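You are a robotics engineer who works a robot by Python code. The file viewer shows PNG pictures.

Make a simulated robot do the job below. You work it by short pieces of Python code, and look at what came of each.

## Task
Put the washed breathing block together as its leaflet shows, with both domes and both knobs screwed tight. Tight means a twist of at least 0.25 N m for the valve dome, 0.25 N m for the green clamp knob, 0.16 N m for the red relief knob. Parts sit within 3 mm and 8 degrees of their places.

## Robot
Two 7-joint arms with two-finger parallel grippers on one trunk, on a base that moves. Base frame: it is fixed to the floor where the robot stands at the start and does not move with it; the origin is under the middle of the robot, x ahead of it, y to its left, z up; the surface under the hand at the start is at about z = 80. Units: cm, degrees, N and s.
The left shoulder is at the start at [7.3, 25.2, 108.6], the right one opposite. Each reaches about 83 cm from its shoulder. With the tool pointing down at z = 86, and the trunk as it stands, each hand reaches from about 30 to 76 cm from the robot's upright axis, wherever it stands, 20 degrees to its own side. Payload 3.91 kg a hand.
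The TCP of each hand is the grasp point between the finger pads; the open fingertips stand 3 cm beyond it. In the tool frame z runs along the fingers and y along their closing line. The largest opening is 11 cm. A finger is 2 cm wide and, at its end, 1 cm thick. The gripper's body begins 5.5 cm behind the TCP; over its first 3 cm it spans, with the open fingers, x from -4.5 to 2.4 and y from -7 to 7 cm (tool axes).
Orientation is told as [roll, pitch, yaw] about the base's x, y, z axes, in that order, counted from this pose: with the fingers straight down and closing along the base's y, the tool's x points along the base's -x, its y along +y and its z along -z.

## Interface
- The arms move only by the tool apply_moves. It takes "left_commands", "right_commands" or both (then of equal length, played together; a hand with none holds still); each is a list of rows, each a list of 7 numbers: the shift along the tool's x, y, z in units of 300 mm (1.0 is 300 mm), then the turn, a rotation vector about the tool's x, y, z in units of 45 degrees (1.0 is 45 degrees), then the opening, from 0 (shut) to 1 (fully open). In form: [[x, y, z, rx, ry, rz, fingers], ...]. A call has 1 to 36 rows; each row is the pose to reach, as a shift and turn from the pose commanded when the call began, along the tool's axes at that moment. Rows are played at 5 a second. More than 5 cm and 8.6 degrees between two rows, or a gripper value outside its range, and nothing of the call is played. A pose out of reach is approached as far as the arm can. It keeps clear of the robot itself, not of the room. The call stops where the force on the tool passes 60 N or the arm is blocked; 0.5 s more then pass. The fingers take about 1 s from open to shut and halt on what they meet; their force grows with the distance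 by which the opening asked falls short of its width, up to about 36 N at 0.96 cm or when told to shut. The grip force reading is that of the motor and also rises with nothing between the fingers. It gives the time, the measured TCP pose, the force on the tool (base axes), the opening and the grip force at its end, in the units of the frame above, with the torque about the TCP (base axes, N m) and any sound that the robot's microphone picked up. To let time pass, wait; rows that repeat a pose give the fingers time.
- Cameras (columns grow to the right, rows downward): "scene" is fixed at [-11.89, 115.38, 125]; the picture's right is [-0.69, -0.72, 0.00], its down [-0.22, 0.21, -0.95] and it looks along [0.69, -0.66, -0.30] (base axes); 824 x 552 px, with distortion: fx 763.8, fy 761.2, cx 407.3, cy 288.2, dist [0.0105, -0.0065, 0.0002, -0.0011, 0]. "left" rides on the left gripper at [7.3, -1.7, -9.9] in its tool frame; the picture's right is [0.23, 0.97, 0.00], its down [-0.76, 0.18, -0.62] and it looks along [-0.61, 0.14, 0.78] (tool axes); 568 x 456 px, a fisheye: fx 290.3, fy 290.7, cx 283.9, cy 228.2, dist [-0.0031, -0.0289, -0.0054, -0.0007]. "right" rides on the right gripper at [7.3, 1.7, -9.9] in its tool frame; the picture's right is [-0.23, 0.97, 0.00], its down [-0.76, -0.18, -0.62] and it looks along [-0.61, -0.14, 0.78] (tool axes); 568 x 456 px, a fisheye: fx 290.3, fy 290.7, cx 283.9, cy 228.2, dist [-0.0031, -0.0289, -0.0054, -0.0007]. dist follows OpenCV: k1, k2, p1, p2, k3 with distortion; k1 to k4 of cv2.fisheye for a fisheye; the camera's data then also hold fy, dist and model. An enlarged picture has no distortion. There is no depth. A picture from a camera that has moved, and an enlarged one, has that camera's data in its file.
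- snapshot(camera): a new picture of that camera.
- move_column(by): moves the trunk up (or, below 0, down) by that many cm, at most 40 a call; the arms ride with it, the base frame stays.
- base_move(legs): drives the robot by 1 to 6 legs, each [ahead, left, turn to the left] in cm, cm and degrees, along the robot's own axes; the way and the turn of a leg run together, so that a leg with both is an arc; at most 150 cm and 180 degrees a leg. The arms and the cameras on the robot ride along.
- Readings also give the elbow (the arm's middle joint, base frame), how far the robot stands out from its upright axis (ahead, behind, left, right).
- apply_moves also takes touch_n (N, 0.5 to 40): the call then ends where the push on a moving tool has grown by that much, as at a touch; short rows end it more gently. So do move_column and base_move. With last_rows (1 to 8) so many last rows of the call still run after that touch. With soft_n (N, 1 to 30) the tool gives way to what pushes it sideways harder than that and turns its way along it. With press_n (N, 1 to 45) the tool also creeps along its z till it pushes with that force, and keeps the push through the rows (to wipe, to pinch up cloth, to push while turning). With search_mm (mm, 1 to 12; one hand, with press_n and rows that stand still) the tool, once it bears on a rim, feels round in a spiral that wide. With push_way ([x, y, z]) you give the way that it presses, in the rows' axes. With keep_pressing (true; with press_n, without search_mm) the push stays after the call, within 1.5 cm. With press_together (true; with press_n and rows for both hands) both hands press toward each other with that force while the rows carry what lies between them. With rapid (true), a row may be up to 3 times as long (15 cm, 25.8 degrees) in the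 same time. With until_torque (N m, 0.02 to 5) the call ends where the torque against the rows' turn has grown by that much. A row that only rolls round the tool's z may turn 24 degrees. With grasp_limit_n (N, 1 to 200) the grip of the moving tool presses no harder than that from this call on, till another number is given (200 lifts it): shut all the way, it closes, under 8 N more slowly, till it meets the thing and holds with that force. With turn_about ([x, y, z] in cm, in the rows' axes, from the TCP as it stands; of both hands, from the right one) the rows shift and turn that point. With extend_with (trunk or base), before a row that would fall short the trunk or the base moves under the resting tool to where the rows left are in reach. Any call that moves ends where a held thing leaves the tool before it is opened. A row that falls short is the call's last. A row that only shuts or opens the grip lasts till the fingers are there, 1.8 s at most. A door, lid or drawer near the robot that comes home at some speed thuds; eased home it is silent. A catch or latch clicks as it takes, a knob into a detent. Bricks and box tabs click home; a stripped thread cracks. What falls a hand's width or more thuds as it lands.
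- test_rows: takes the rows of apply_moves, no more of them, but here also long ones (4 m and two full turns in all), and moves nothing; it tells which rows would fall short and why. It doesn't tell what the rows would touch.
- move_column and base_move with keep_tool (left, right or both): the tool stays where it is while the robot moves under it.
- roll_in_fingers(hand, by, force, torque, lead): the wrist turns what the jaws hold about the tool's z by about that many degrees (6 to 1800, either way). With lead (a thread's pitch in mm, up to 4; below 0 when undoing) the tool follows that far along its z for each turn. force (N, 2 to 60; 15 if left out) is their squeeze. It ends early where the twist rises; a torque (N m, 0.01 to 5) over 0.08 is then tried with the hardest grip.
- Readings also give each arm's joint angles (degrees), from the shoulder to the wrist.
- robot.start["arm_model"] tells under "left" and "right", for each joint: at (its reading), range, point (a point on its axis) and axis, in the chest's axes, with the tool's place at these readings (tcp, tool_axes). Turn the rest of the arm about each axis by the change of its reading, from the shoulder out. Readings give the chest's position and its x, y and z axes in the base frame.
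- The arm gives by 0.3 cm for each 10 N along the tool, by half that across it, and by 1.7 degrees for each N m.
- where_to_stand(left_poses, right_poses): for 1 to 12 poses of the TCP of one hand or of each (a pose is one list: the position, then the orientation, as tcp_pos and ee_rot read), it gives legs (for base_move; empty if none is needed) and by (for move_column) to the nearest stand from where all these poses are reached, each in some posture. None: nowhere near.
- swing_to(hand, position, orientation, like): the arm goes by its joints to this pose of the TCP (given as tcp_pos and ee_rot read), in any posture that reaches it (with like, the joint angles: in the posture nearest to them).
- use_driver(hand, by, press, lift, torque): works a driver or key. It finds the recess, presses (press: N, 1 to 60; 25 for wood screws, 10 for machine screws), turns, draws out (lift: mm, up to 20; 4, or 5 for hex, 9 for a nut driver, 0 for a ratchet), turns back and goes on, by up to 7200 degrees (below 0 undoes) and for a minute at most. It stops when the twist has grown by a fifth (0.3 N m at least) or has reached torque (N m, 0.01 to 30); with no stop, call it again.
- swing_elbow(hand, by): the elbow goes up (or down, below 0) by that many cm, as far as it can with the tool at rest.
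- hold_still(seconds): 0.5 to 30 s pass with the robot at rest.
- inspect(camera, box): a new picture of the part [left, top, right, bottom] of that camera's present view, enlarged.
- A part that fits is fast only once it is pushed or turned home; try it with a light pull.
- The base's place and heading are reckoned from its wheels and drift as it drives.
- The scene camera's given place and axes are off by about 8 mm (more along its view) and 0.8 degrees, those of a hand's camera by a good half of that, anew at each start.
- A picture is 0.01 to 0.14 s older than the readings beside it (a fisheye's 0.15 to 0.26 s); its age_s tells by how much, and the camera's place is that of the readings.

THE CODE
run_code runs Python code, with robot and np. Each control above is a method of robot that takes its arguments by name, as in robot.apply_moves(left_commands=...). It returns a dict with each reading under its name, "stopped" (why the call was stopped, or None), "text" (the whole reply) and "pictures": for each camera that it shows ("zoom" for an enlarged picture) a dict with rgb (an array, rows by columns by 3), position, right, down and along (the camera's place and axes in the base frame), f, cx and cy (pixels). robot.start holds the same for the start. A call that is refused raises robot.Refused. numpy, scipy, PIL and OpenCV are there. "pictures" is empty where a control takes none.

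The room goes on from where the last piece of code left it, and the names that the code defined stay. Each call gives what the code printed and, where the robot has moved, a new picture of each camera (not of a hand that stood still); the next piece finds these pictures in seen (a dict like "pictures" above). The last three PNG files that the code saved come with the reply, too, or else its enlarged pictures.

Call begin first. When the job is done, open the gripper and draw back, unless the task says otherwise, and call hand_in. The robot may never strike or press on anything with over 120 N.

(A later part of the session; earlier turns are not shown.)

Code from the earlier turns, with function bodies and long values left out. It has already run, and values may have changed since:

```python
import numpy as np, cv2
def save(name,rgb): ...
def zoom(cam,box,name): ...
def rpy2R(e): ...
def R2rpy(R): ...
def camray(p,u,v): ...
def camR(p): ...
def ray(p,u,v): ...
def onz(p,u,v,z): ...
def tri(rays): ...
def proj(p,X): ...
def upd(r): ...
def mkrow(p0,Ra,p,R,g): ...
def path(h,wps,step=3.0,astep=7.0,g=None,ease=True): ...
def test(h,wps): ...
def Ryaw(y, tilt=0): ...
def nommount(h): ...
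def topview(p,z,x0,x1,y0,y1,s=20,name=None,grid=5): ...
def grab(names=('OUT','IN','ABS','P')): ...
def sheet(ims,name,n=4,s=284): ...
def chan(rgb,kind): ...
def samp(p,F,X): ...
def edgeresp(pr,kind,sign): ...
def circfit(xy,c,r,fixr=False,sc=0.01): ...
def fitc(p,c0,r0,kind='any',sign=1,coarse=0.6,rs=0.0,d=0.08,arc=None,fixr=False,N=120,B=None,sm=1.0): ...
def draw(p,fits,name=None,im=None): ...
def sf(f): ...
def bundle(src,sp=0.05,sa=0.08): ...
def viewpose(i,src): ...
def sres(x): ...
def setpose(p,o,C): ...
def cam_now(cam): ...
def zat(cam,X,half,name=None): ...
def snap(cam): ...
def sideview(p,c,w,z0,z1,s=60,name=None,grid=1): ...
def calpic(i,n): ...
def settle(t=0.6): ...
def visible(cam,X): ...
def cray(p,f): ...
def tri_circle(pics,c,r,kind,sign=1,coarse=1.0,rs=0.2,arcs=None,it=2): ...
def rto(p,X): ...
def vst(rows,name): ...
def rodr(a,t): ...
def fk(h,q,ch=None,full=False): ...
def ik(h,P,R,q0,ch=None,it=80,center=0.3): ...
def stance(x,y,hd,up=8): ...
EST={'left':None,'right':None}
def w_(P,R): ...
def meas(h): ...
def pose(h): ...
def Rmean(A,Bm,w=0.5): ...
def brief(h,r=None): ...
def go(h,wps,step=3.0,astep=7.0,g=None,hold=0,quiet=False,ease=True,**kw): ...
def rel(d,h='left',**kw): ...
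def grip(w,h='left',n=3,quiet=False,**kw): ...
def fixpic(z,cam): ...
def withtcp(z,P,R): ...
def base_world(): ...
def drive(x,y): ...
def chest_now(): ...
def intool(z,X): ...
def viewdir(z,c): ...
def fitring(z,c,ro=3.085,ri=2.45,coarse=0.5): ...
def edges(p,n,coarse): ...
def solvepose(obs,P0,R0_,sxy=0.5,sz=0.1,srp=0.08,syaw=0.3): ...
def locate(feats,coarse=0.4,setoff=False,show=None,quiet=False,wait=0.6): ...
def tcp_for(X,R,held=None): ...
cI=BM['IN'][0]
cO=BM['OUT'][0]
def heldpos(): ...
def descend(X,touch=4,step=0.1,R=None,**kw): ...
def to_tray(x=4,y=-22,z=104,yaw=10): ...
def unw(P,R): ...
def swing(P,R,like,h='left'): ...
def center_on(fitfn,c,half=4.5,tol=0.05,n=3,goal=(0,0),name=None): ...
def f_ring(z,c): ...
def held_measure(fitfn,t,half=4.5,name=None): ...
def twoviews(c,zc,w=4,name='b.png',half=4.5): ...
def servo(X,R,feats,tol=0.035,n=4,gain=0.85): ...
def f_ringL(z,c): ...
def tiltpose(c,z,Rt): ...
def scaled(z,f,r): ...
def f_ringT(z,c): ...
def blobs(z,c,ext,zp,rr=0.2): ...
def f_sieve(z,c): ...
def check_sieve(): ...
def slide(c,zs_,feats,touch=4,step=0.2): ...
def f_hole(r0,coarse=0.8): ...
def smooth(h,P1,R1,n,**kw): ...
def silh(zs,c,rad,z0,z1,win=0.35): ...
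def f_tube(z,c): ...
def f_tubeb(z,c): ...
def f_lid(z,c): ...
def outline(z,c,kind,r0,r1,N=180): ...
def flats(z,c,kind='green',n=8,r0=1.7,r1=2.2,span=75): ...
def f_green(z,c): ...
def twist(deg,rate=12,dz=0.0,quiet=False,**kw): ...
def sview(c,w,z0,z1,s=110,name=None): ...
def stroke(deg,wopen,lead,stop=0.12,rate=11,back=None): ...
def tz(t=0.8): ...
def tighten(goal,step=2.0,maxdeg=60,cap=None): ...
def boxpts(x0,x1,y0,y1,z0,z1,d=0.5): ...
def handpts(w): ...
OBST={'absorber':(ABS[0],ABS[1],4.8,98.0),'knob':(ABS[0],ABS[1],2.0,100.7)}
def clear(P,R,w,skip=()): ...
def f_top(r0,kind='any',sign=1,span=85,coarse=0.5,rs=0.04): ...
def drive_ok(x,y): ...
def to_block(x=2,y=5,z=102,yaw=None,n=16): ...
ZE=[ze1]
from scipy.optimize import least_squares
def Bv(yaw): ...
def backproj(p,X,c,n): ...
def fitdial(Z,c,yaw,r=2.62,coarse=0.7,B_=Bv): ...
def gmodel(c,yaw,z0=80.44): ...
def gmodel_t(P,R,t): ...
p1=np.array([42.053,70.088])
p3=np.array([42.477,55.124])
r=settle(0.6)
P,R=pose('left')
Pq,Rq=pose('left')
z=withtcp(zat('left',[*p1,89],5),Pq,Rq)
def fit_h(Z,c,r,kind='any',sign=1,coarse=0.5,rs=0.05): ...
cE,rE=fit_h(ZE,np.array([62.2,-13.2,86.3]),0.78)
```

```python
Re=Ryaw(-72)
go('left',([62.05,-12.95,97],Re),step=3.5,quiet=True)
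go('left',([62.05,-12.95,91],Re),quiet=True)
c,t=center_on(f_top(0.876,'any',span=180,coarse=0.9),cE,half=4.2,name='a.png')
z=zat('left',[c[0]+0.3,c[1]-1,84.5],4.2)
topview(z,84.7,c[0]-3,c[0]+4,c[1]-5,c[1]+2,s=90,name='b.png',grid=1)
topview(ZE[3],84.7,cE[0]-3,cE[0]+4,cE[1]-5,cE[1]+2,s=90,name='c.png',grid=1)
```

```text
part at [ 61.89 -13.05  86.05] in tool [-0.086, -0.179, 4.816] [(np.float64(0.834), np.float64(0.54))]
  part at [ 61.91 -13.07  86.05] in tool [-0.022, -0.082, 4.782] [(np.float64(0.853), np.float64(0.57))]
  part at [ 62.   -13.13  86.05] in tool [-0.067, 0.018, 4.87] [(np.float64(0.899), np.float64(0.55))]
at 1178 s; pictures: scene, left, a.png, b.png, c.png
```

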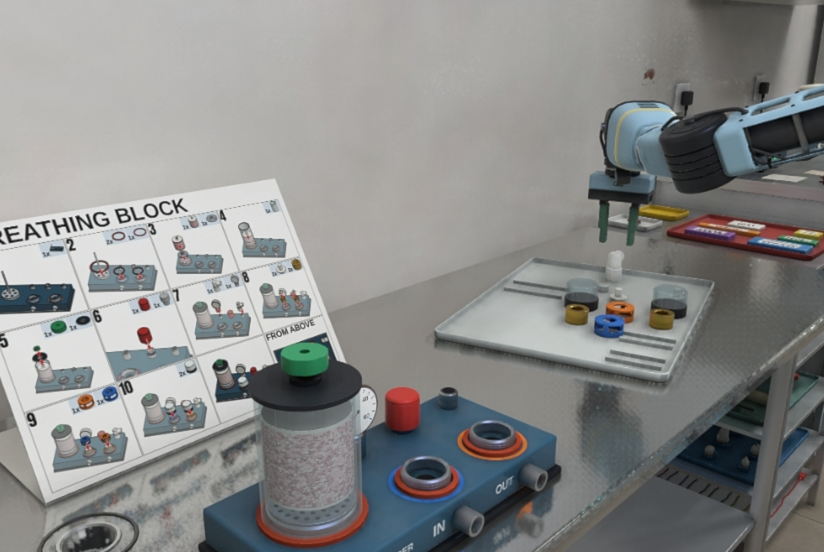

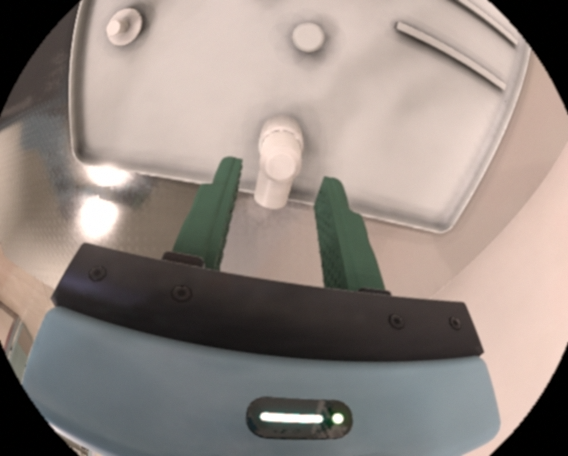

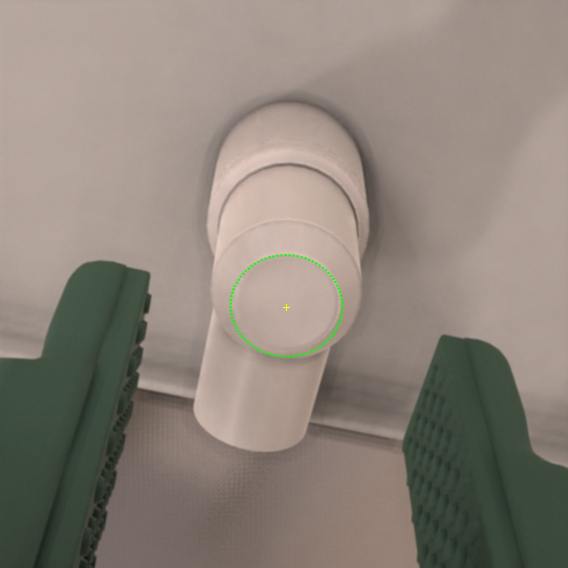

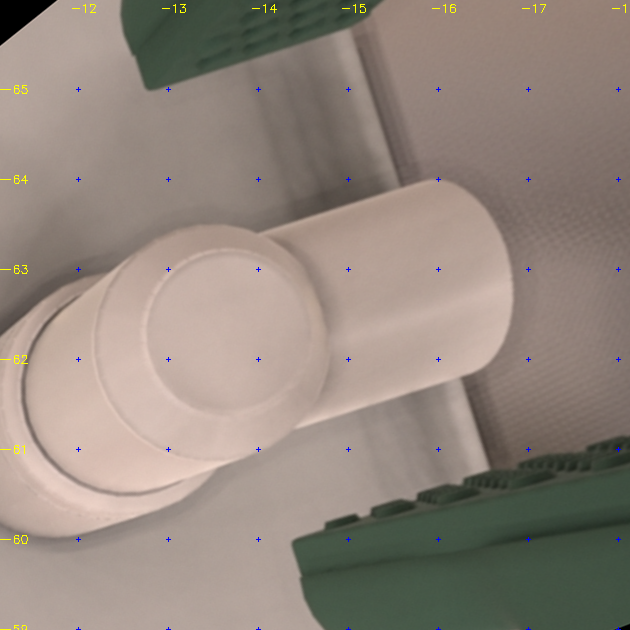

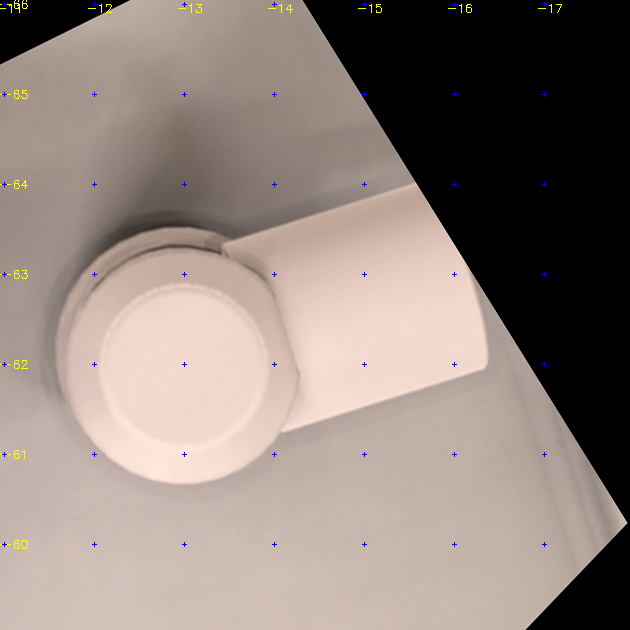

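```python
Re=Ryaw(-72.7)
def f_bot(r0,z0,span=75,coarse=0.3,kind='bright',sign=1):
    def fn(z,c):
        c=np.array(c,float); a=viewdir(z,c); f=fitc(z,[c[0],c[1],z0 if z0 else c[2]],r0,kind,sign,coarse=coarse,rs=0.03,arc=(a+180-span,a+180+span)); return f['c'],[f]
    return fn
cb,fs=f_bot(1.46,80.5)(z,c); print(cb,fs[0]['r'],fs[0]['inl'])
cm=(cb[:2]+c[:2])/2
go('left',([*cm,86.1],Re),step=0.5,touch_n=2.5,ease=False)
c,t=center_on(f_top(0.87,'any',span=180,coarse=0.3),[*cm,86.05],half=3.5,n=2,tol=0.07)
grip(0,n=5,grasp_limit_n=8); grip(0,n=3,grasp_limit_n=200); settle(0.5)
P,R=pose('left'); Pe0=P.copy(); print(P)
go('left',(P+[0,0,2.0],R),step=0.4,touch_n=6,quiet=True); r=settle(0.6); print(r['left_wrist_force'])
smooth('left',P+[0,0,12],R,10); r=settle(1.0)
tt=held_measure(f_top(0.87,'any',span=180,coarse=0.3),[0,0,Pe0[2]-86.05],half=3.2,name='a.png')
tb=held_measure(f_bot(1.46,None,kind='any'),[0,0,Pe0[2]-80.5],half=3.5,name='b.png')
```

```text
[ 61.96 -13.1   80.5 ] 1.4762741162781514 1.0
left pos [ 61.86 -13.12  86.22] rot [  0.   -0.2 -72.7] F [ 0.7 -0.3 -0.1] T [0.01, 0.01, -0.02] w 4.05 gf 0.0 q [80, 16, -70, 63, 62, -88, -30] stop None
  part at [ 61.94 -13.18  86.05] in tool [-0.048, 0.104, 0.176] [(np.float64(0.873), np.float64(0.6))]
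  part at [ 61.92 -13.12  86.05] in tool [0.04, -0.043, 0.117] [(np.float64(0.866), np.float64(0.63))]
left pos [ 61.94 -13.21  86.23] rot [  0.1  -0.2 -72.7] F [-0.2 -0.3  2.5] T [0.02, -0.03, 0.0] w 2.43 gf 6.9 q [80, 16, -70, 62, 62, -88, -30] stop None
left pos [ 61.94 -13.21  86.23] rot [  0.1  -0.2 -72.7] F [ 0.2 -0.1  2.2] T [0.01, 0.02, 0.02] w 2.34 gf 33.5 q [80, 16, -70, 62, 62, -88, -30] stop None
[ 61.97 -13.15  86.17]
[1.0, -0.7, -0.8]
left pos [ 62.06 -13.31  98.19] rot [ -0.1   0.2 -72.7] F [ 0.  -0.5 -0.1] T [0.03, 0.01, 0.02] w 2.34 gf 33.8 q [90, 18, -67, 70, 68, -100, -26] stop None
  held [0.095, -0.024, 0.117] [(0.838, 0.69)]
  held [0.079, -0.022, 5.667] [(1.487, 1.0)]
at 1193 s; pictures: scene, left, a.png, b.png
```

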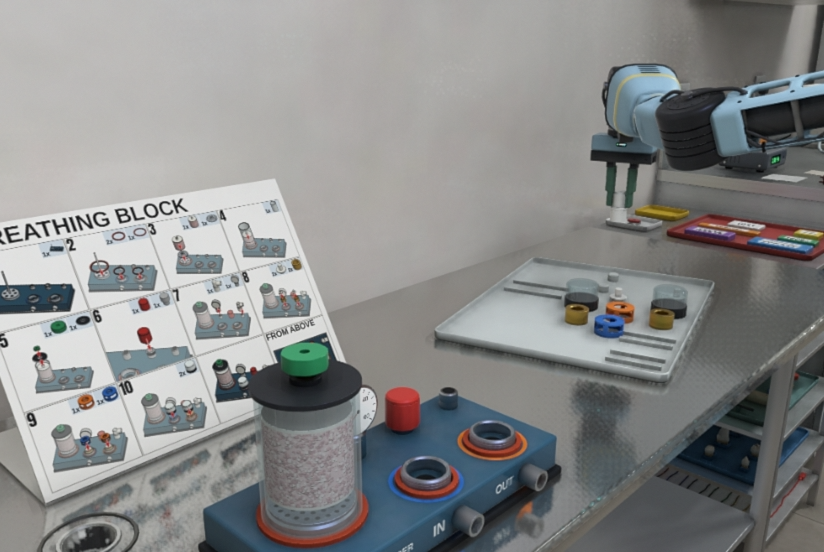

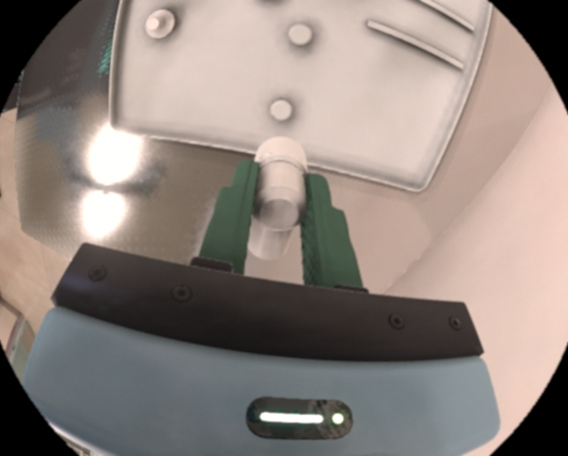

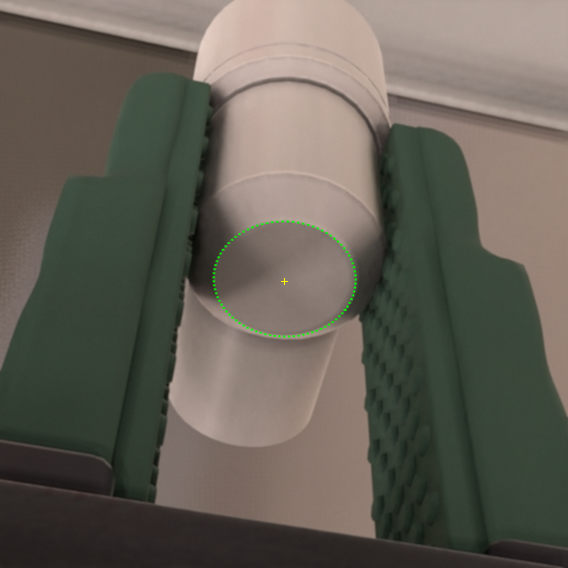

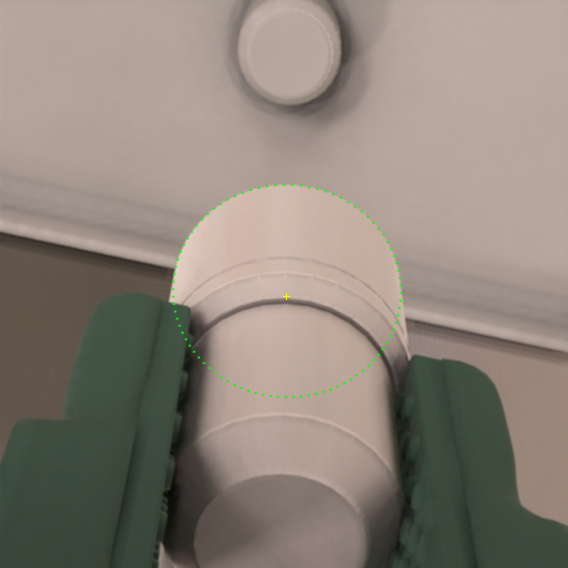

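```python
HELD=np.array([0.08,-0.02,5.73]); R3=Ryaw(-88.35)
print(clear(tcp_for([*p3,84.82],R3),R3,4))
to_block(2,5,z=104,yaw=-80,n=18)
smooth('left',[41.5,55,102],R3,14); settle(0.5)
locate(['IN','OUT','p3'],coarse=1.0,setoff=True,show='c.png')
locate(['IN','OUT','p3'],coarse=0.4,setoff=True)
smooth('left',tcp_for([*p3,87.4],R3),R3,10,quiet=True)
servo([*p3,87.4],R3,['IN','OUT'],tol=0.045,gain=0.7)
zs=zat('scene',[*p3,88],6); silh(zs,p3,1.48,87.9,89); silh(zs,p3,1.1,85.3,86.3)
a=sideview(zs,p3,4,84,94,s=70); P,R=pose('left'); z=withtcp(zat('left',[*p3,87],3.2),P,R); EST['left']=(P,R)
vst([[a,cv2.resize(draw(z,[([*p3,84.82],1.1),(heldpos(),1.48)]),(700,700))]],'a.png')
```

```text
{'absorber': 9.0, 'knob': 11.8, 'p2': 5.1, 'gauge': 6.3}
base [ 1.85  4.7  -0.19]
left pos [ 44.01  42.94 104.  ] rot [  0.2   0.1 -80. ] F [-0.2 -0.5 -0.4] T [0.05, -0.02, 0.02] w 2.34 gf 33.8 q [80, 70, -55, 114, 85, -102, -40] stop None
left pos [ 41.53  55.   101.97] rot [  0.1   0.  -88.1] F [ 1.1 -0.2 -0.3] T [-0.03, 0.01, 0.01] w 2.34 gf 33.5 q [73, 85, -55, 105, 88, -92, -68] stop None
loc [('OUT', np.float64(1.0)), ('p3', np.float64(1.0))] corr [ 0.13 -0.03 -0.03 -0.01  0.02 -0.  ] rms 0.008 P [41.726, 54.982, 101.978] rot [  0.03  -0.17 -88.02]
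loc [('OUT', np.float64(1.0)), ('p3', np.float64(1.0))] corr [ 0.01 -0.   -0.03 -0.    0.02 -0.02] rms 0.008 P [41.733, 54.977, 101.988] rot [  0.03  -0.16 -88.04]
  servo err [0.032, -0.078, 0.019] ang [-0.09  0.29  0.22]
  servo err [0.043, -0.084, 0.011] ang [-0.09  0.3   0.22]
  servo err [-0.033, -0.007, 0.012] ang [-0.11  0.29  0.26]
  silhouette z 87.9-89.0: offset -0.002 radius 1.498  right dir [-0.74 -0.67]
  silhouette z 85.3-86.3: offset -0.002 radius 1.098  right dir [-0.74 -0.67]
at 1212 s; pictures: scene, right, left, c.png, a.png
```

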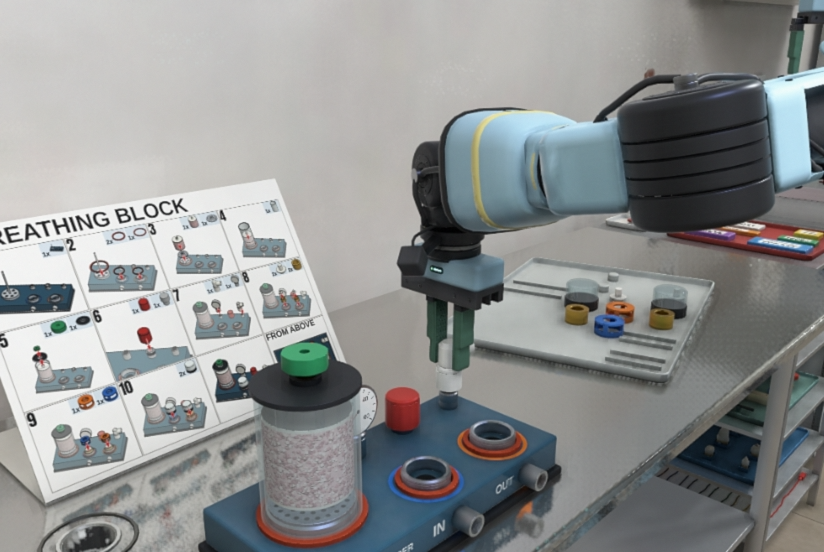

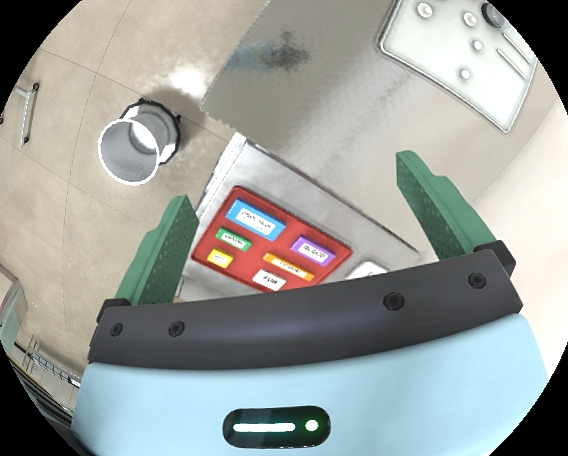

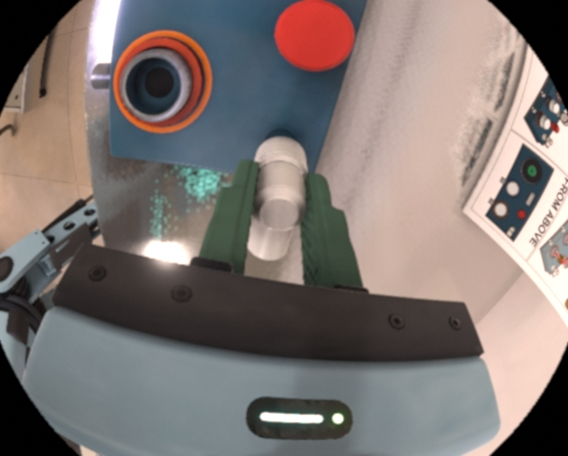

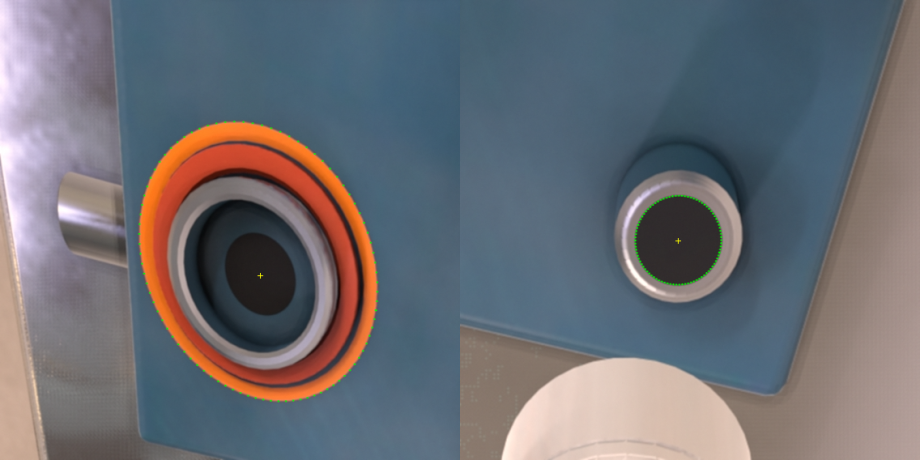

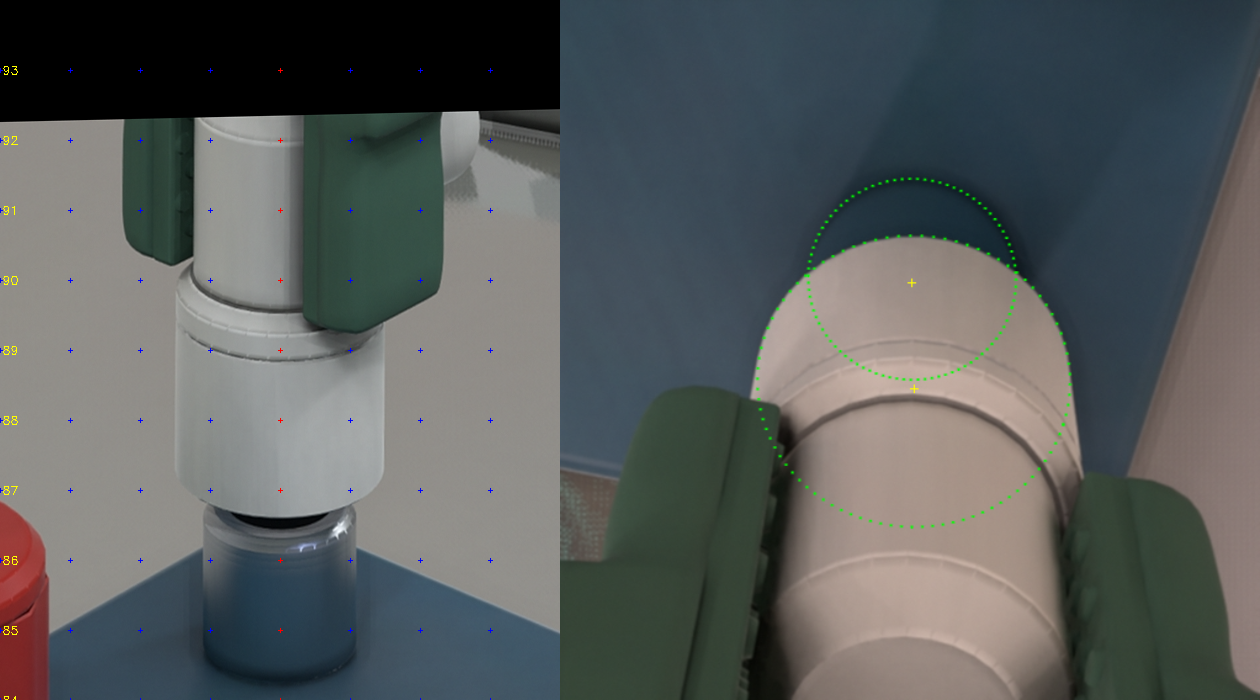

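```python
r=descend([p3[0],p3[1],84.55],touch=6,step=0.08)
r=settle(0.8); brief('left')
locate(['OUT']); print(heldpos())
P,R=pose('left'); sview(p3,4,84,92,s=70,name='a.png')
```

```text
left pos [42.48 55.03 90.62] rot [  0.1   0.  -88.6] F [ 2.9  2.7 -0.6] T [0.03, -0.04, -0.03] w 2.34 gf 33.2 q [62, 80, -60, 100, 80, -77, -69] stop stopped in row 36 (left hand): the force on the tool changed by as much as was asked; the commanded pose now lies on the row's line, as far along as the tool got
   >> heard: snap | stopped in row 36 (left hand): the force on the tool changed by as much as was asked; the commanded pose now lies on the row's line, as far along as the tool got
  held bottom at [42.46 55.11 84.89]
left pos [42.48 55.03 90.62] rot [  0.2   0.  -88.6] F [1.8 2.  0.1] T [0.1, -0.02, 0.02] w 2.34 gf 33.4 q [62, 80, -60, 100, 80, -77, -69] stop None
loc [('OUT', np.float64(0.99))] corr [ 0.03  0.08 -0.08  0.01 -0.01 -0.  ] rms 0.007 P [42.468, 55.078, 90.603] rot [  0.21   0.01 -88.59]
[42.47 55.16 84.87]
at 1221 s; pictures: scene, left, a.png
```

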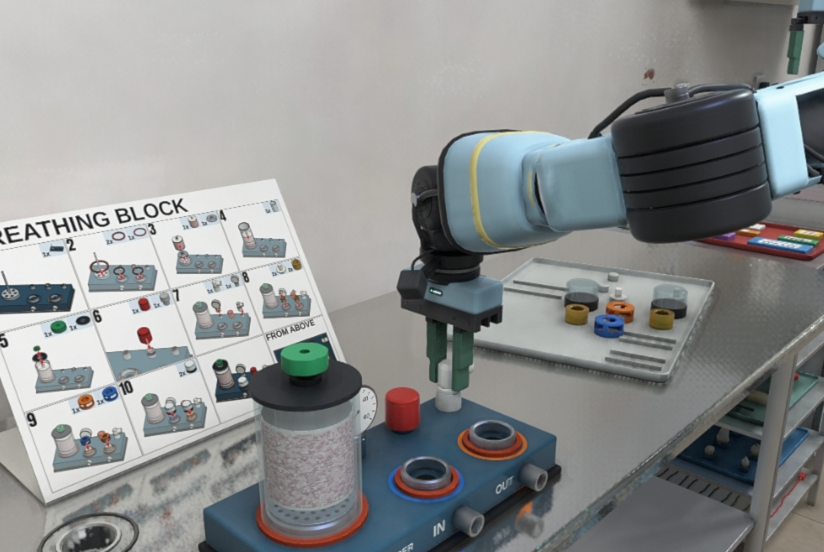

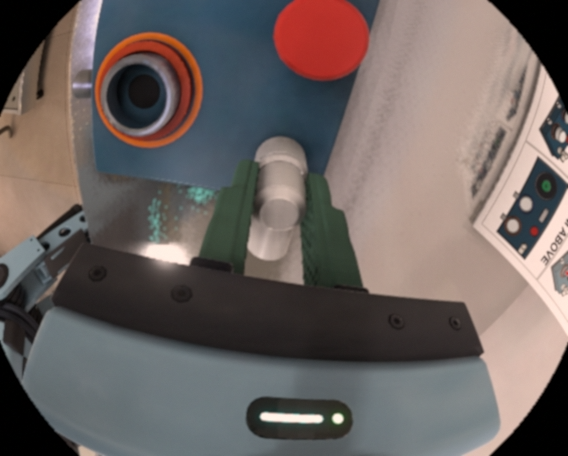

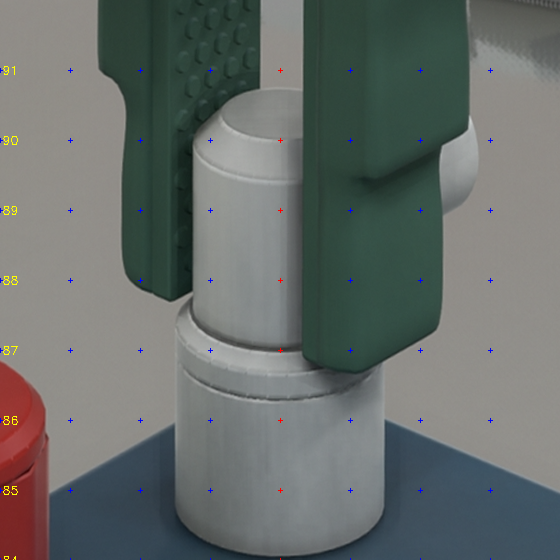

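```python
P,R=meas('left'); EST['left']=None
r=go('left',(P+[0,0,0.6],R),step=0.04,touch_n=3.5,ease=False,quiet=True); r=settle(0.6); print(r['left_wrist_force'],meas('left')[0])
r=go('left',(P+[0,0,-0.5],R),step=0.04,touch_n=8,ease=False,quiet=True); r=settle(0.6); print(r['left_wrist_force'],meas('left')[0])
grip(4.6,n=4)
OBST['elbow']=(42.477,55.124,1.5,90.5); OBST['spout']=(42.55,52.8,1.3,90.3)
P,R=pose('left')
go('left',[(P+[0,0,5.5],R),(P+[0,0,12],R)],step=1.5,quiet=True)
go('left',([45,58,104],Ryaw(-90)),quiet=True); settle(0.6)
p=snap('left')
locate(['IN','OUT'])
Pq,Rq=pose('left'); z=withtcp(zat('left',[42.5,54.5,89],4.5),Pq,Rq); EST['left']=(Pq,Rq)
topview(z,89.1,39,46,50.5,58,s=80,name='a.png',grid=1)
save('b.png',robot.inspect(camera='left',box=[430,40,568,260])['pictures']['zoom']['rgb'])
```

```text
left pos [42.48 55.02 90.62] rot [  0.2   0.1 -88.6] F [ 4.4  2.1 -0.9] T [0.0, 0.0, 0.05] w 2.34 gf 33.6 q [62, 80, -60, 100, 80, -77, -69] stop stopped in row 2 (left hand): the force on the tool changed by as much as was asked; the commanded pose now lies on the row's line, as far along as the tool got
   >> stopped in row 2 (left hand): the force on the tool changed by as much as was asked; the commanded pose now lies on the row's line, as far along as the tool got
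[0.7, 1.9, 1.6] [42.48 55.02 90.62]
left pos [42.48 55.01 90.62] rot [  0.3   0.3 -88.6] F [0.  3.2 0. ] T [0.12, 0.02, 0.02] w 2.34 gf 33.3 q [62, 80, -60, 100, 80, -77, -69] stop stopped in row 12 (left hand): the force on the tool changed by as much as was asked; the commanded pose now lies on the row's line, as far along as the tool got
   >> stopped in row 12 (left hand): the force on the tool changed by as much as was asked; the commanded pose now lies on the row's line, as far along as the tool got
[0.6, 3.4, -0.2] [42.48 55.01 90.62]
left pos [42.33 54.78 90.64] rot [  0.   -0.1 -88.5] F [-0.2  0.1  0.1] T [-0.02, -0.03, -0.02] w 4.53 gf 0.1 q [62, 80, -60, 100, 80, -77, -69] stop None
loc [('OUT', np.float64(1.0))] corr [ 0.05 -0.03 -0.07  0.01 -0.02  0.  ] rms 0.004 P [45.073, 58.117, 103.799] rot [  0.15   0.12 -89.95]
at 1233 s; pictures: scene, left, a.png, b.png
```

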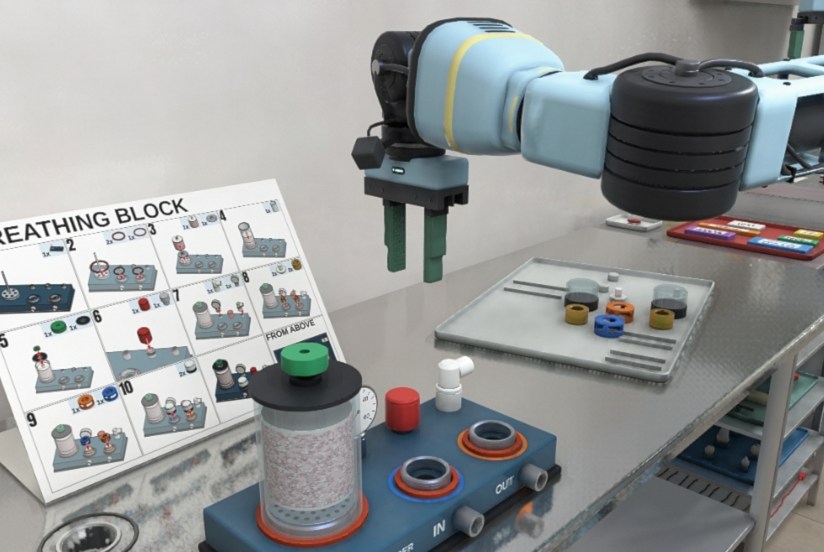

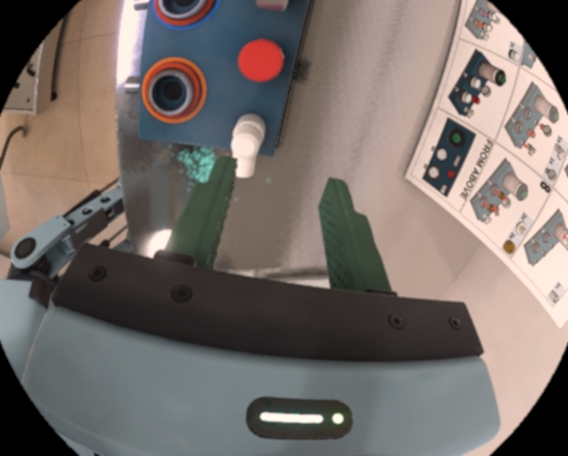

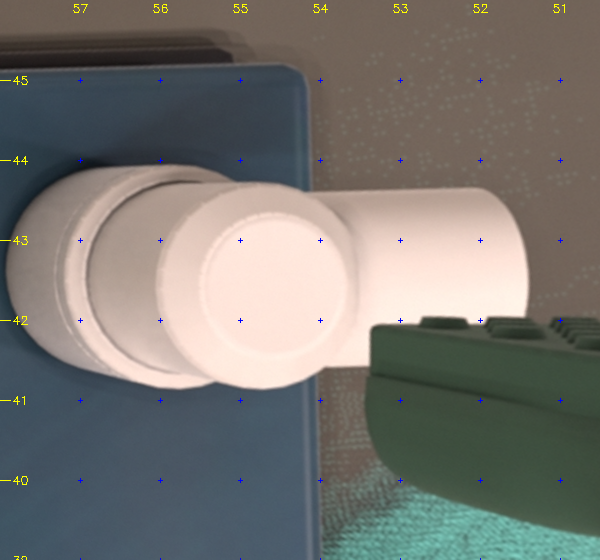

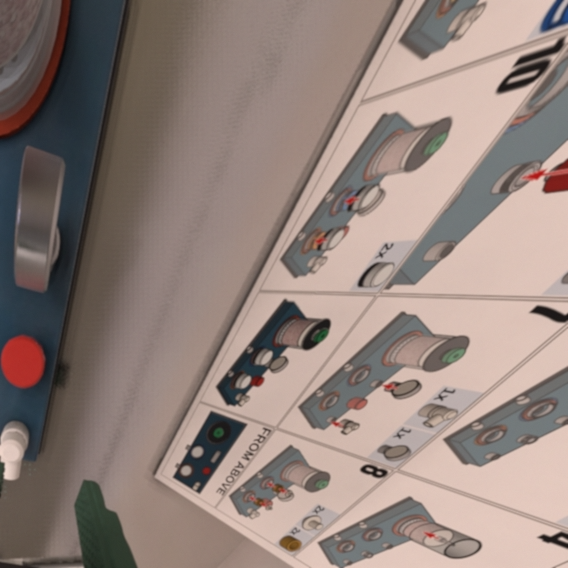

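```python
print(cI,cO)
for yaw in range(-60,200,15):
    print(yaw,clear([*cI[:2],89.3],Ryaw(yaw),5.0),clear([*cO[:2],89.3],Ryaw(yaw),5.0))
go('left',([45,40,103],Ryaw(0)),step=4,astep=8,quiet=True)
print(test('left',[([54.18,11.15,95],Ryaw(45)),([54.18,11.15,85],Ryaw(45)),([43.28,2.96,95],Ryaw(45)),([43.28,2.96,85],Ryaw(45))]))
```

```text
[33.32 68.14 84.82] [33.62 57.87 84.83]
-60 {'absorber': 1.0, 'knob': 3.8, 'p2': 6.2, 'gauge': 1.8, 'elbow': 10.7, 'spout': 12.9} {'absorber': 9.5, 'knob': 12.3, 'p2': 4.0, 'gauge': 5.3, 'elbow': 4.6, 'spout': 6.0}
-45 {'absorber': 0.0, 'knob': 2.8, 'p2': 6.8, 'gauge': 1.8, 'elbow': 10.6, 'spout': 12.6} {'absorber': 10.3, 'knob': 13.1, 'p2': 3.8, 'gauge': 5.5, 'elbow': 5.1, 'spout': 6.1}
-30 {'absorber': 0.0, 'knob': 2.8, 'p2': 7.0, 'gauge': 2.2, 'elbow': 10.3, 'spout': 12.4} {'absorber': 9.9, 'knob': 12.7, 'p2': 4.1, 'gauge': 5.6, 'elbow': 5.3, 'spout': 6.3}
-15 {'absorber': 0.3, 'knob': 3.1, 'p2': 6.8, 'gauge': 2.1, 'elbow': 10.0, 'spout': 11.6} {'absorber': 10.1, 'knob': 12.9, 'p2': 4.8, 'gauge': 5.3, 'elbow': 5.4, 'spout': 6.1}
0 {'absorber': -0.1, 'knob': 2.7, 'p2': 6.1, 'gauge': 2.2, 'elbow': 9.0, 'spout': 10.8} {'absorber': 10.1, 'knob': 12.9, 'p2': 5.7, 'gauge': 5.7, 'elbow': 5.2, 'spout': 6.0}
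15 {'absorber': 0.3, 'knob': 3.1, 'p2': 5.2, 'gauge': 2.3, 'elbow': 8.6, 'spout': 10.7} {'absorber': 9.9, 'knob': 12.7, 'p2': 6.5, 'gauge': 6.7, 'elbow': 5.1, 'spout': 5.7}
30 {'absorber': 1.5, 'knob': 4.2, 'p2': 4.6, 'gauge': 2.1, 'elbow': 8.9, 'spout': 11.1} {'absorber': 10.4, 'knob': 13.2, 'p2': 6.7, 'gauge': 7.1, 'elbow': 4.4, 'spout': 5.0}
45 {'absorber': 1.8, 'knob': 4.6, 'p2': 4.4, 'gauge': 2.1, 'elbow': 8.8, 'spout': 10.7} {'absorber': 11.4, 'knob': 14.2, 'p2': 6.5, 'gauge': 7.4, 'elbow': 3.8, 'spout': 4.8}
60 {'absorber': 2.0, 'knob': 4.8, 'p2': 4.5, 'gauge': 1.9, 'elbow': 8.7, 'spout': 10.8} {'absorber': 11.8, 'knob': 14.6, 'p2': 5.6, 'gauge': 7.6, 'elbow': 3.6, 'spout': 4.9}
75 {'absorber': 2.3, 'knob': 5.1, 'p2': 4.4, 'gauge': 1.8, 'elbow': 9.2, 'spout': 10.9} {'absorber': 12.1, 'knob': 14.9, 'p2': 4.7, 'gauge': 7.2, 'elbow': 3.7, 'spout': 4.8}
90 {'absorber': 1.9, 'knob': 4.7, 'p2': 4.6, 'gauge': 1.8, 'elbow': 8.5, 'spout': 9.6} {'absorber': 12.1, 'knob': 14.9, 'p2': 4.0, 'gauge': 7.2, 'elbow': 3.6, 'spout': 5.0}
105 {'absorber': 1.9, 'knob': 4.5, 'p2': 5.3, 'gauge': 1.8, 'elbow': 8.0, 'spout': 9.3} {'absorber': 11.8, 'knob': 14.6, 'p2': 3.8, 'gauge': 6.0, 'elbow': 3.9, 'spout': 5.6}
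120 {'absorber': 1.0, 'knob': 3.8, 'p2': 6.2, 'gauge': 1.8, 'elbow': 8.3, 'spout': 9.7} {'absorber': 11.3, 'knob': 14.1, 'p2': 4.0, 'gauge': 5.3, 'elbow': 4.6, 'spout': 6.5}
135 {'absorber': 0.0, 'knob': 2.8, 'p2': 7.2, 'gauge': 1.8, 'elbow': 8.4, 'spout': 10.0} {'absorber': 10.3, 'knob': 13.1, 'p2': 3.8, 'gauge': 5.5, 'elbow': 5.6, 'spout': 7.5}
150 {'absorber': 0.0, 'knob': 2.8, 'p2': 7.7, 'gauge': 2.2, 'elbow': 9.3, 'spout': 11.2} {'absorber': 9.9, 'knob': 12.7, 'p2': 4.1, 'gauge': 5.6, 'elbow': 6.5, 'spout': 7.6}
165 {'absorber': 0.3, 'knob': 3.1, 'p2': 7.1, 'gauge': 3.1, 'elbow': 10.0, 'spout': 11.6} {'absorber': 10.1, 'knob': 12.9, 'p2': 4.8, 'gauge': 5.3, 'elbow': 6.9, 'spout': 7.5}
180 {'absorber': -0.1, 'knob': 2.7, 'p2': 6.1, 'gauge': 3.8, 'elbow': 9.0, 'spout': 10.8} {'absorber': 10.1, 'knob': 12.9, 'p2': 5.7, 'gauge': 5.7, 'elbow': 6.3, 'spout': 6.6}
195 {'absorber': 0.3, 'knob': 3.1, 'p2': 5.2, 'gauge': 4.0, 'elbow': 8.6, 'spout': 10.7} {'absorber': 9.9, 'knob': 12.7, 'p2': 6.6, 'gauge': 5.7, 'elbow': 5.3, 'spout': 5.7}
every row is in reach
at 1236 s; pictures: scene, left
```

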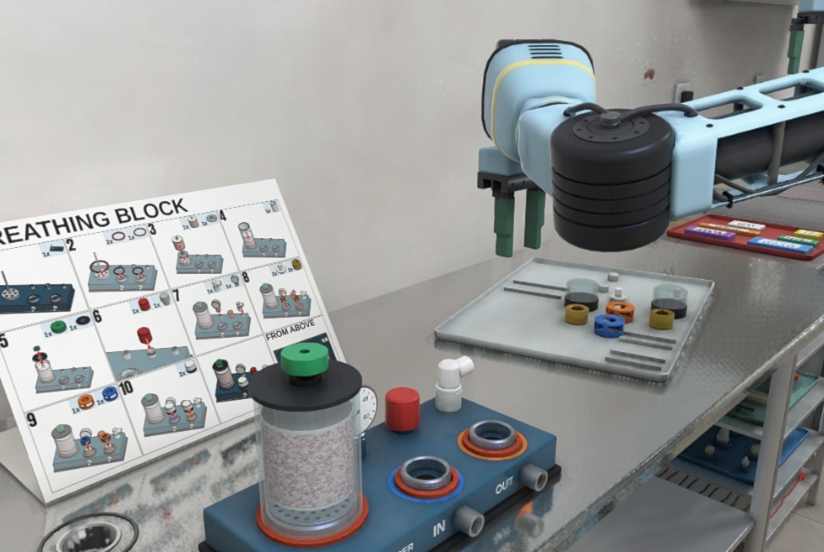

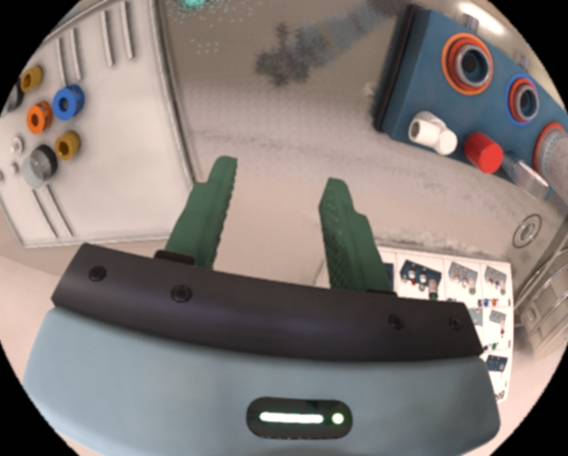

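```python
Rk=Ryaw(45)
grip(4.9,n=2,quiet=True)
go('left',([54.18,11.15,96],Rk),step=4,quiet=True)
go('left',([54.18,11.15,88],Rk),quiet=True)
fseat=f_top(1.87,'yellow',1,85,coarse=0.8)
c,t=center_on(fseat,[54.18,11.15,82.78],half=4,name='a.png')
P,R=pose('left')
go('left',([P[0],P[1],82.78-0.8+3],Rk),step=0.5,touch_n=2.5,ease=False)
fseat=f_top(1.87,'yellow',1,70,coarse=0.3)
c,t=center_on(fseat,c,half=3.5,n=2,name='b.png')
```

```text
part at [54.19 11.   82.78] in tool [-0.082, -0.132, 5.141] [(np.float64(1.887), np.float64(1.0))]
  part at [54.26 10.93 82.78] in tool [0.057, 0.062, 5.09] [(np.float64(1.88), np.float64(1.0))]
  part at [54.25 10.92 82.78] in tool [0.035, -0.042, 5.128] [(np.float64(1.884), np.float64(1.0))]
left pos [54.19 10.96 85.  ] rot [-0.1 -0.2 44.9] F [0.2 1.  0. ] T [0.0, 0.01, -0.04] w 4.85 gf 0.1 q [77, 15, -74, 75, 60, -89, 102] stop None
  part at [54.27 10.89 82.78] in tool [0.05, -0.049, 2.168] [(np.float64(1.871), np.float64(1.0))]
  part at [54.26 10.89 82.78] in tool [0.062, -0.055, 2.174] [(np.float64(1.869), np.float64(1.0))]
at 1247 s; pictures: scene, left, a.png, b.png
```

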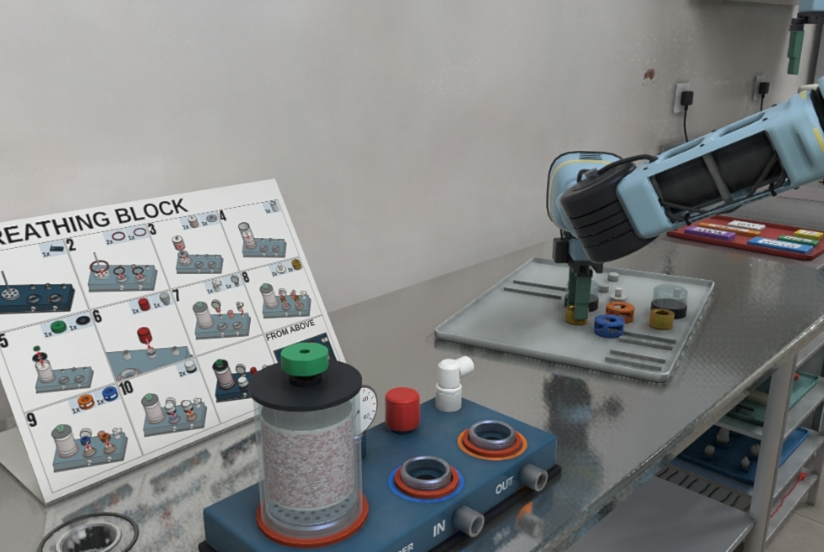

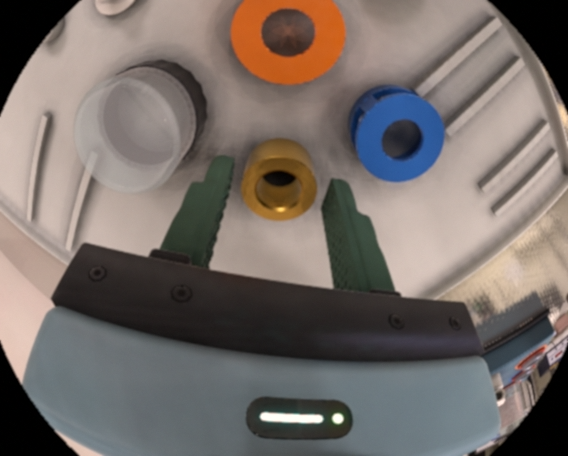

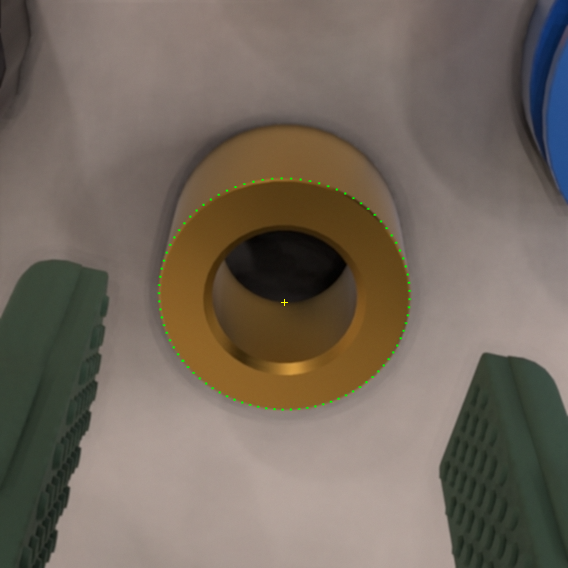

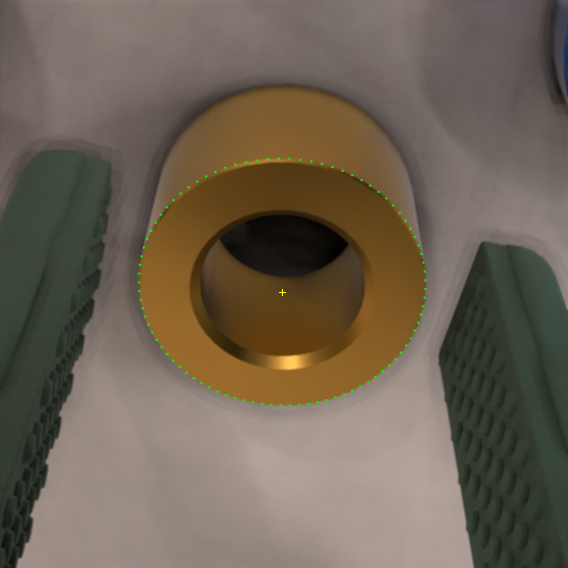

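```python
grip(0,n=5,grasp_limit_n=8,quiet=True); grip(0,n=3,grasp_limit_n=200); settle(0.5)
P,R=pose('left'); Ps0=P.copy(); print(P)
go('left',(P+[0,0,1.5],R),step=0.3,quiet=True); r=settle(1.0); print(r['left_wrist_force'],r['left_gripper_width'])
tt=held_measure(f_top(1.87,'yellow',1,55,coarse=0.3),[0,0,Ps0[2]-82.78],half=3.2,name='a.png')
tb=held_measure(f_bot(1.88,None,span=60,kind='yellow'),[0,0,Ps0[2]-80.52],half=3.2,name='b.png')
```

```text
left pos [54.16 10.93 85.01] rot [ 0.  -0.2 44.9] F [-0.4 -0.7  0.6] T [-0.02, 0.02, -0.03] w 3.71 gf 34.4 q [77, 15, -74, 75, 60, -89, 102] stop None
[54.26 10.96 84.95]
[-0.7, 1.4, -2.2] 3.71
  held [-0.015, -0.029, 2.174] [(1.865, 1.0)]
  held [0.024, -0.033, 4.434] [(1.865, 1.0)]
at 1254 s; pictures: scene, left, a.png, b.png
```

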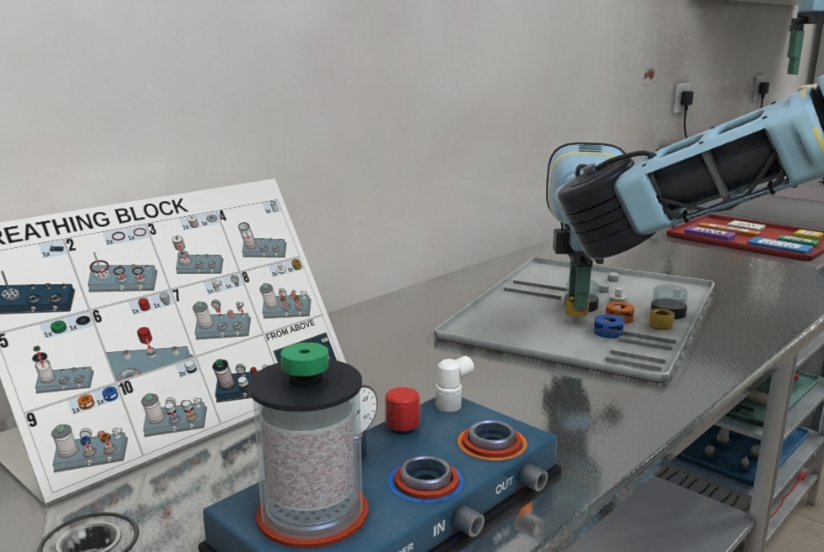

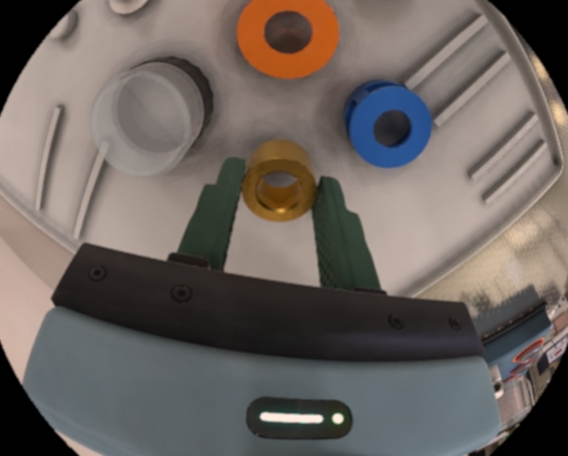

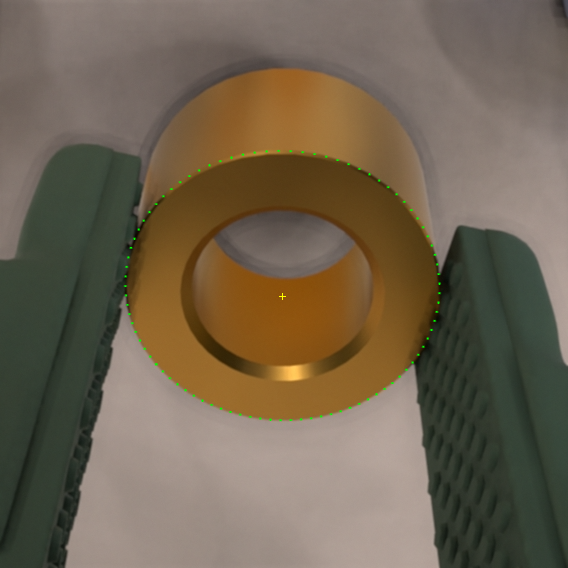

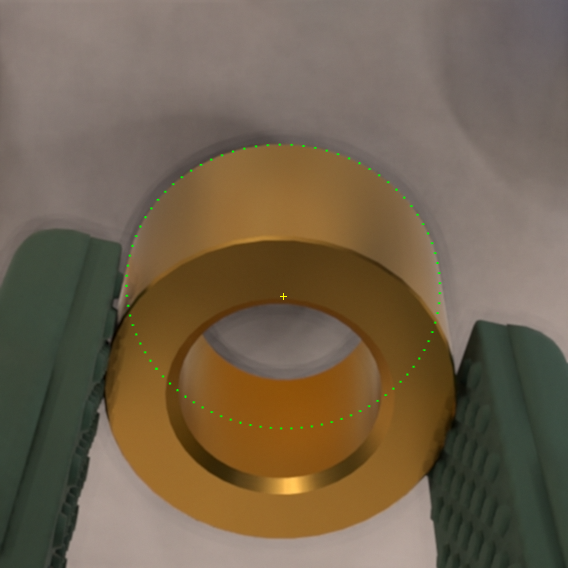

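```python
HELD=np.array([0.0,-0.03,Ps0[2]-80.44])
def carry(c,zb,R=None,via=(35,44),ztcp=94.0):
    P,Rc=pose('left'); R=Rc if R is None else R
    smooth('left',[P[0],P[1],91.0],Rc,8,quiet=True)
    smooth('left',[via[0],via[1],ztcp],R,26,quiet=True)
    T=tcp_for([c[0],c[1],zb],R)
    smooth('left',[T[0],T[1],ztcp],R,16,quiet=True)
    locate(['IN','OUT'])
    smooth('left',T,R,8,quiet=True); brief('left')
carry(cI,86.9,Rk)
tt=held_measure(f_top(1.87,'yellow',1,55,coarse=0.3),[0,0,Ps0[2]-82.78],half=3.2)
tb=held_measure(f_bot(1.88,None,span=60,kind='yellow'),[0,0,Ps0[2]-80.52],half=3.2)
servo([cI[0],cI[1],86.9],Rk,['IN','OUT'],tol=0.035,gain=0.7)
zs=zat('scene',[*cI[:2],87],6); silh(zs,cI,1.88,87.3,88.2); silh(zs,cI,2.42,85.6,86.0,win=0.25)
a=sideview(zs,cI,4,84,92,s=80); P,R=pose('left'); z=withtcp(zat('left',[*cI[:2],87],4.2),P,R); EST['left']=(P,R)
vst([[a,cv2.resize(draw(z,[([*cI[:2],86.25],1.925),(heldpos(),1.88)]),(640,640))]],'a.png')
```

```text
loc [('IN', np.float64(0.78)), ('OUT', np.float64(1.0))] corr [0.05 0.17 0.02 0.   0.   0.02] rms 0.003 P [33.369, 68.204, 94.056] rot [ 0.31  0.1  45.05]
left pos [33.3  68.18 91.32] rot [-0.3  0.2 44.9] F [ 0.2 -0.2 -1.5] T [-0.01, -0.02, 0.05] w 3.71 gf 34.5 q [60, 98, -69, 93, 95, -64, 40] stop None
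  held [-0.002, -0.033, 2.174] [(1.87, 1.0)]
  held [0.012, -0.029, 4.434] [(1.879, 1.0)]
  servo err [-0.0, -0.032, 0.01] ang [ 0.22  0.07 -0.04]
  silhouette z 87.3-88.2: offset -0.120 radius 1.890  right dir [-0.72 -0.7 ]
  silhouette z 85.6-86.0: offset -0.016 radius 2.425  right dir [-0.72 -0.7 ]
at 1269 s; pictures: scene, left, a.png
```

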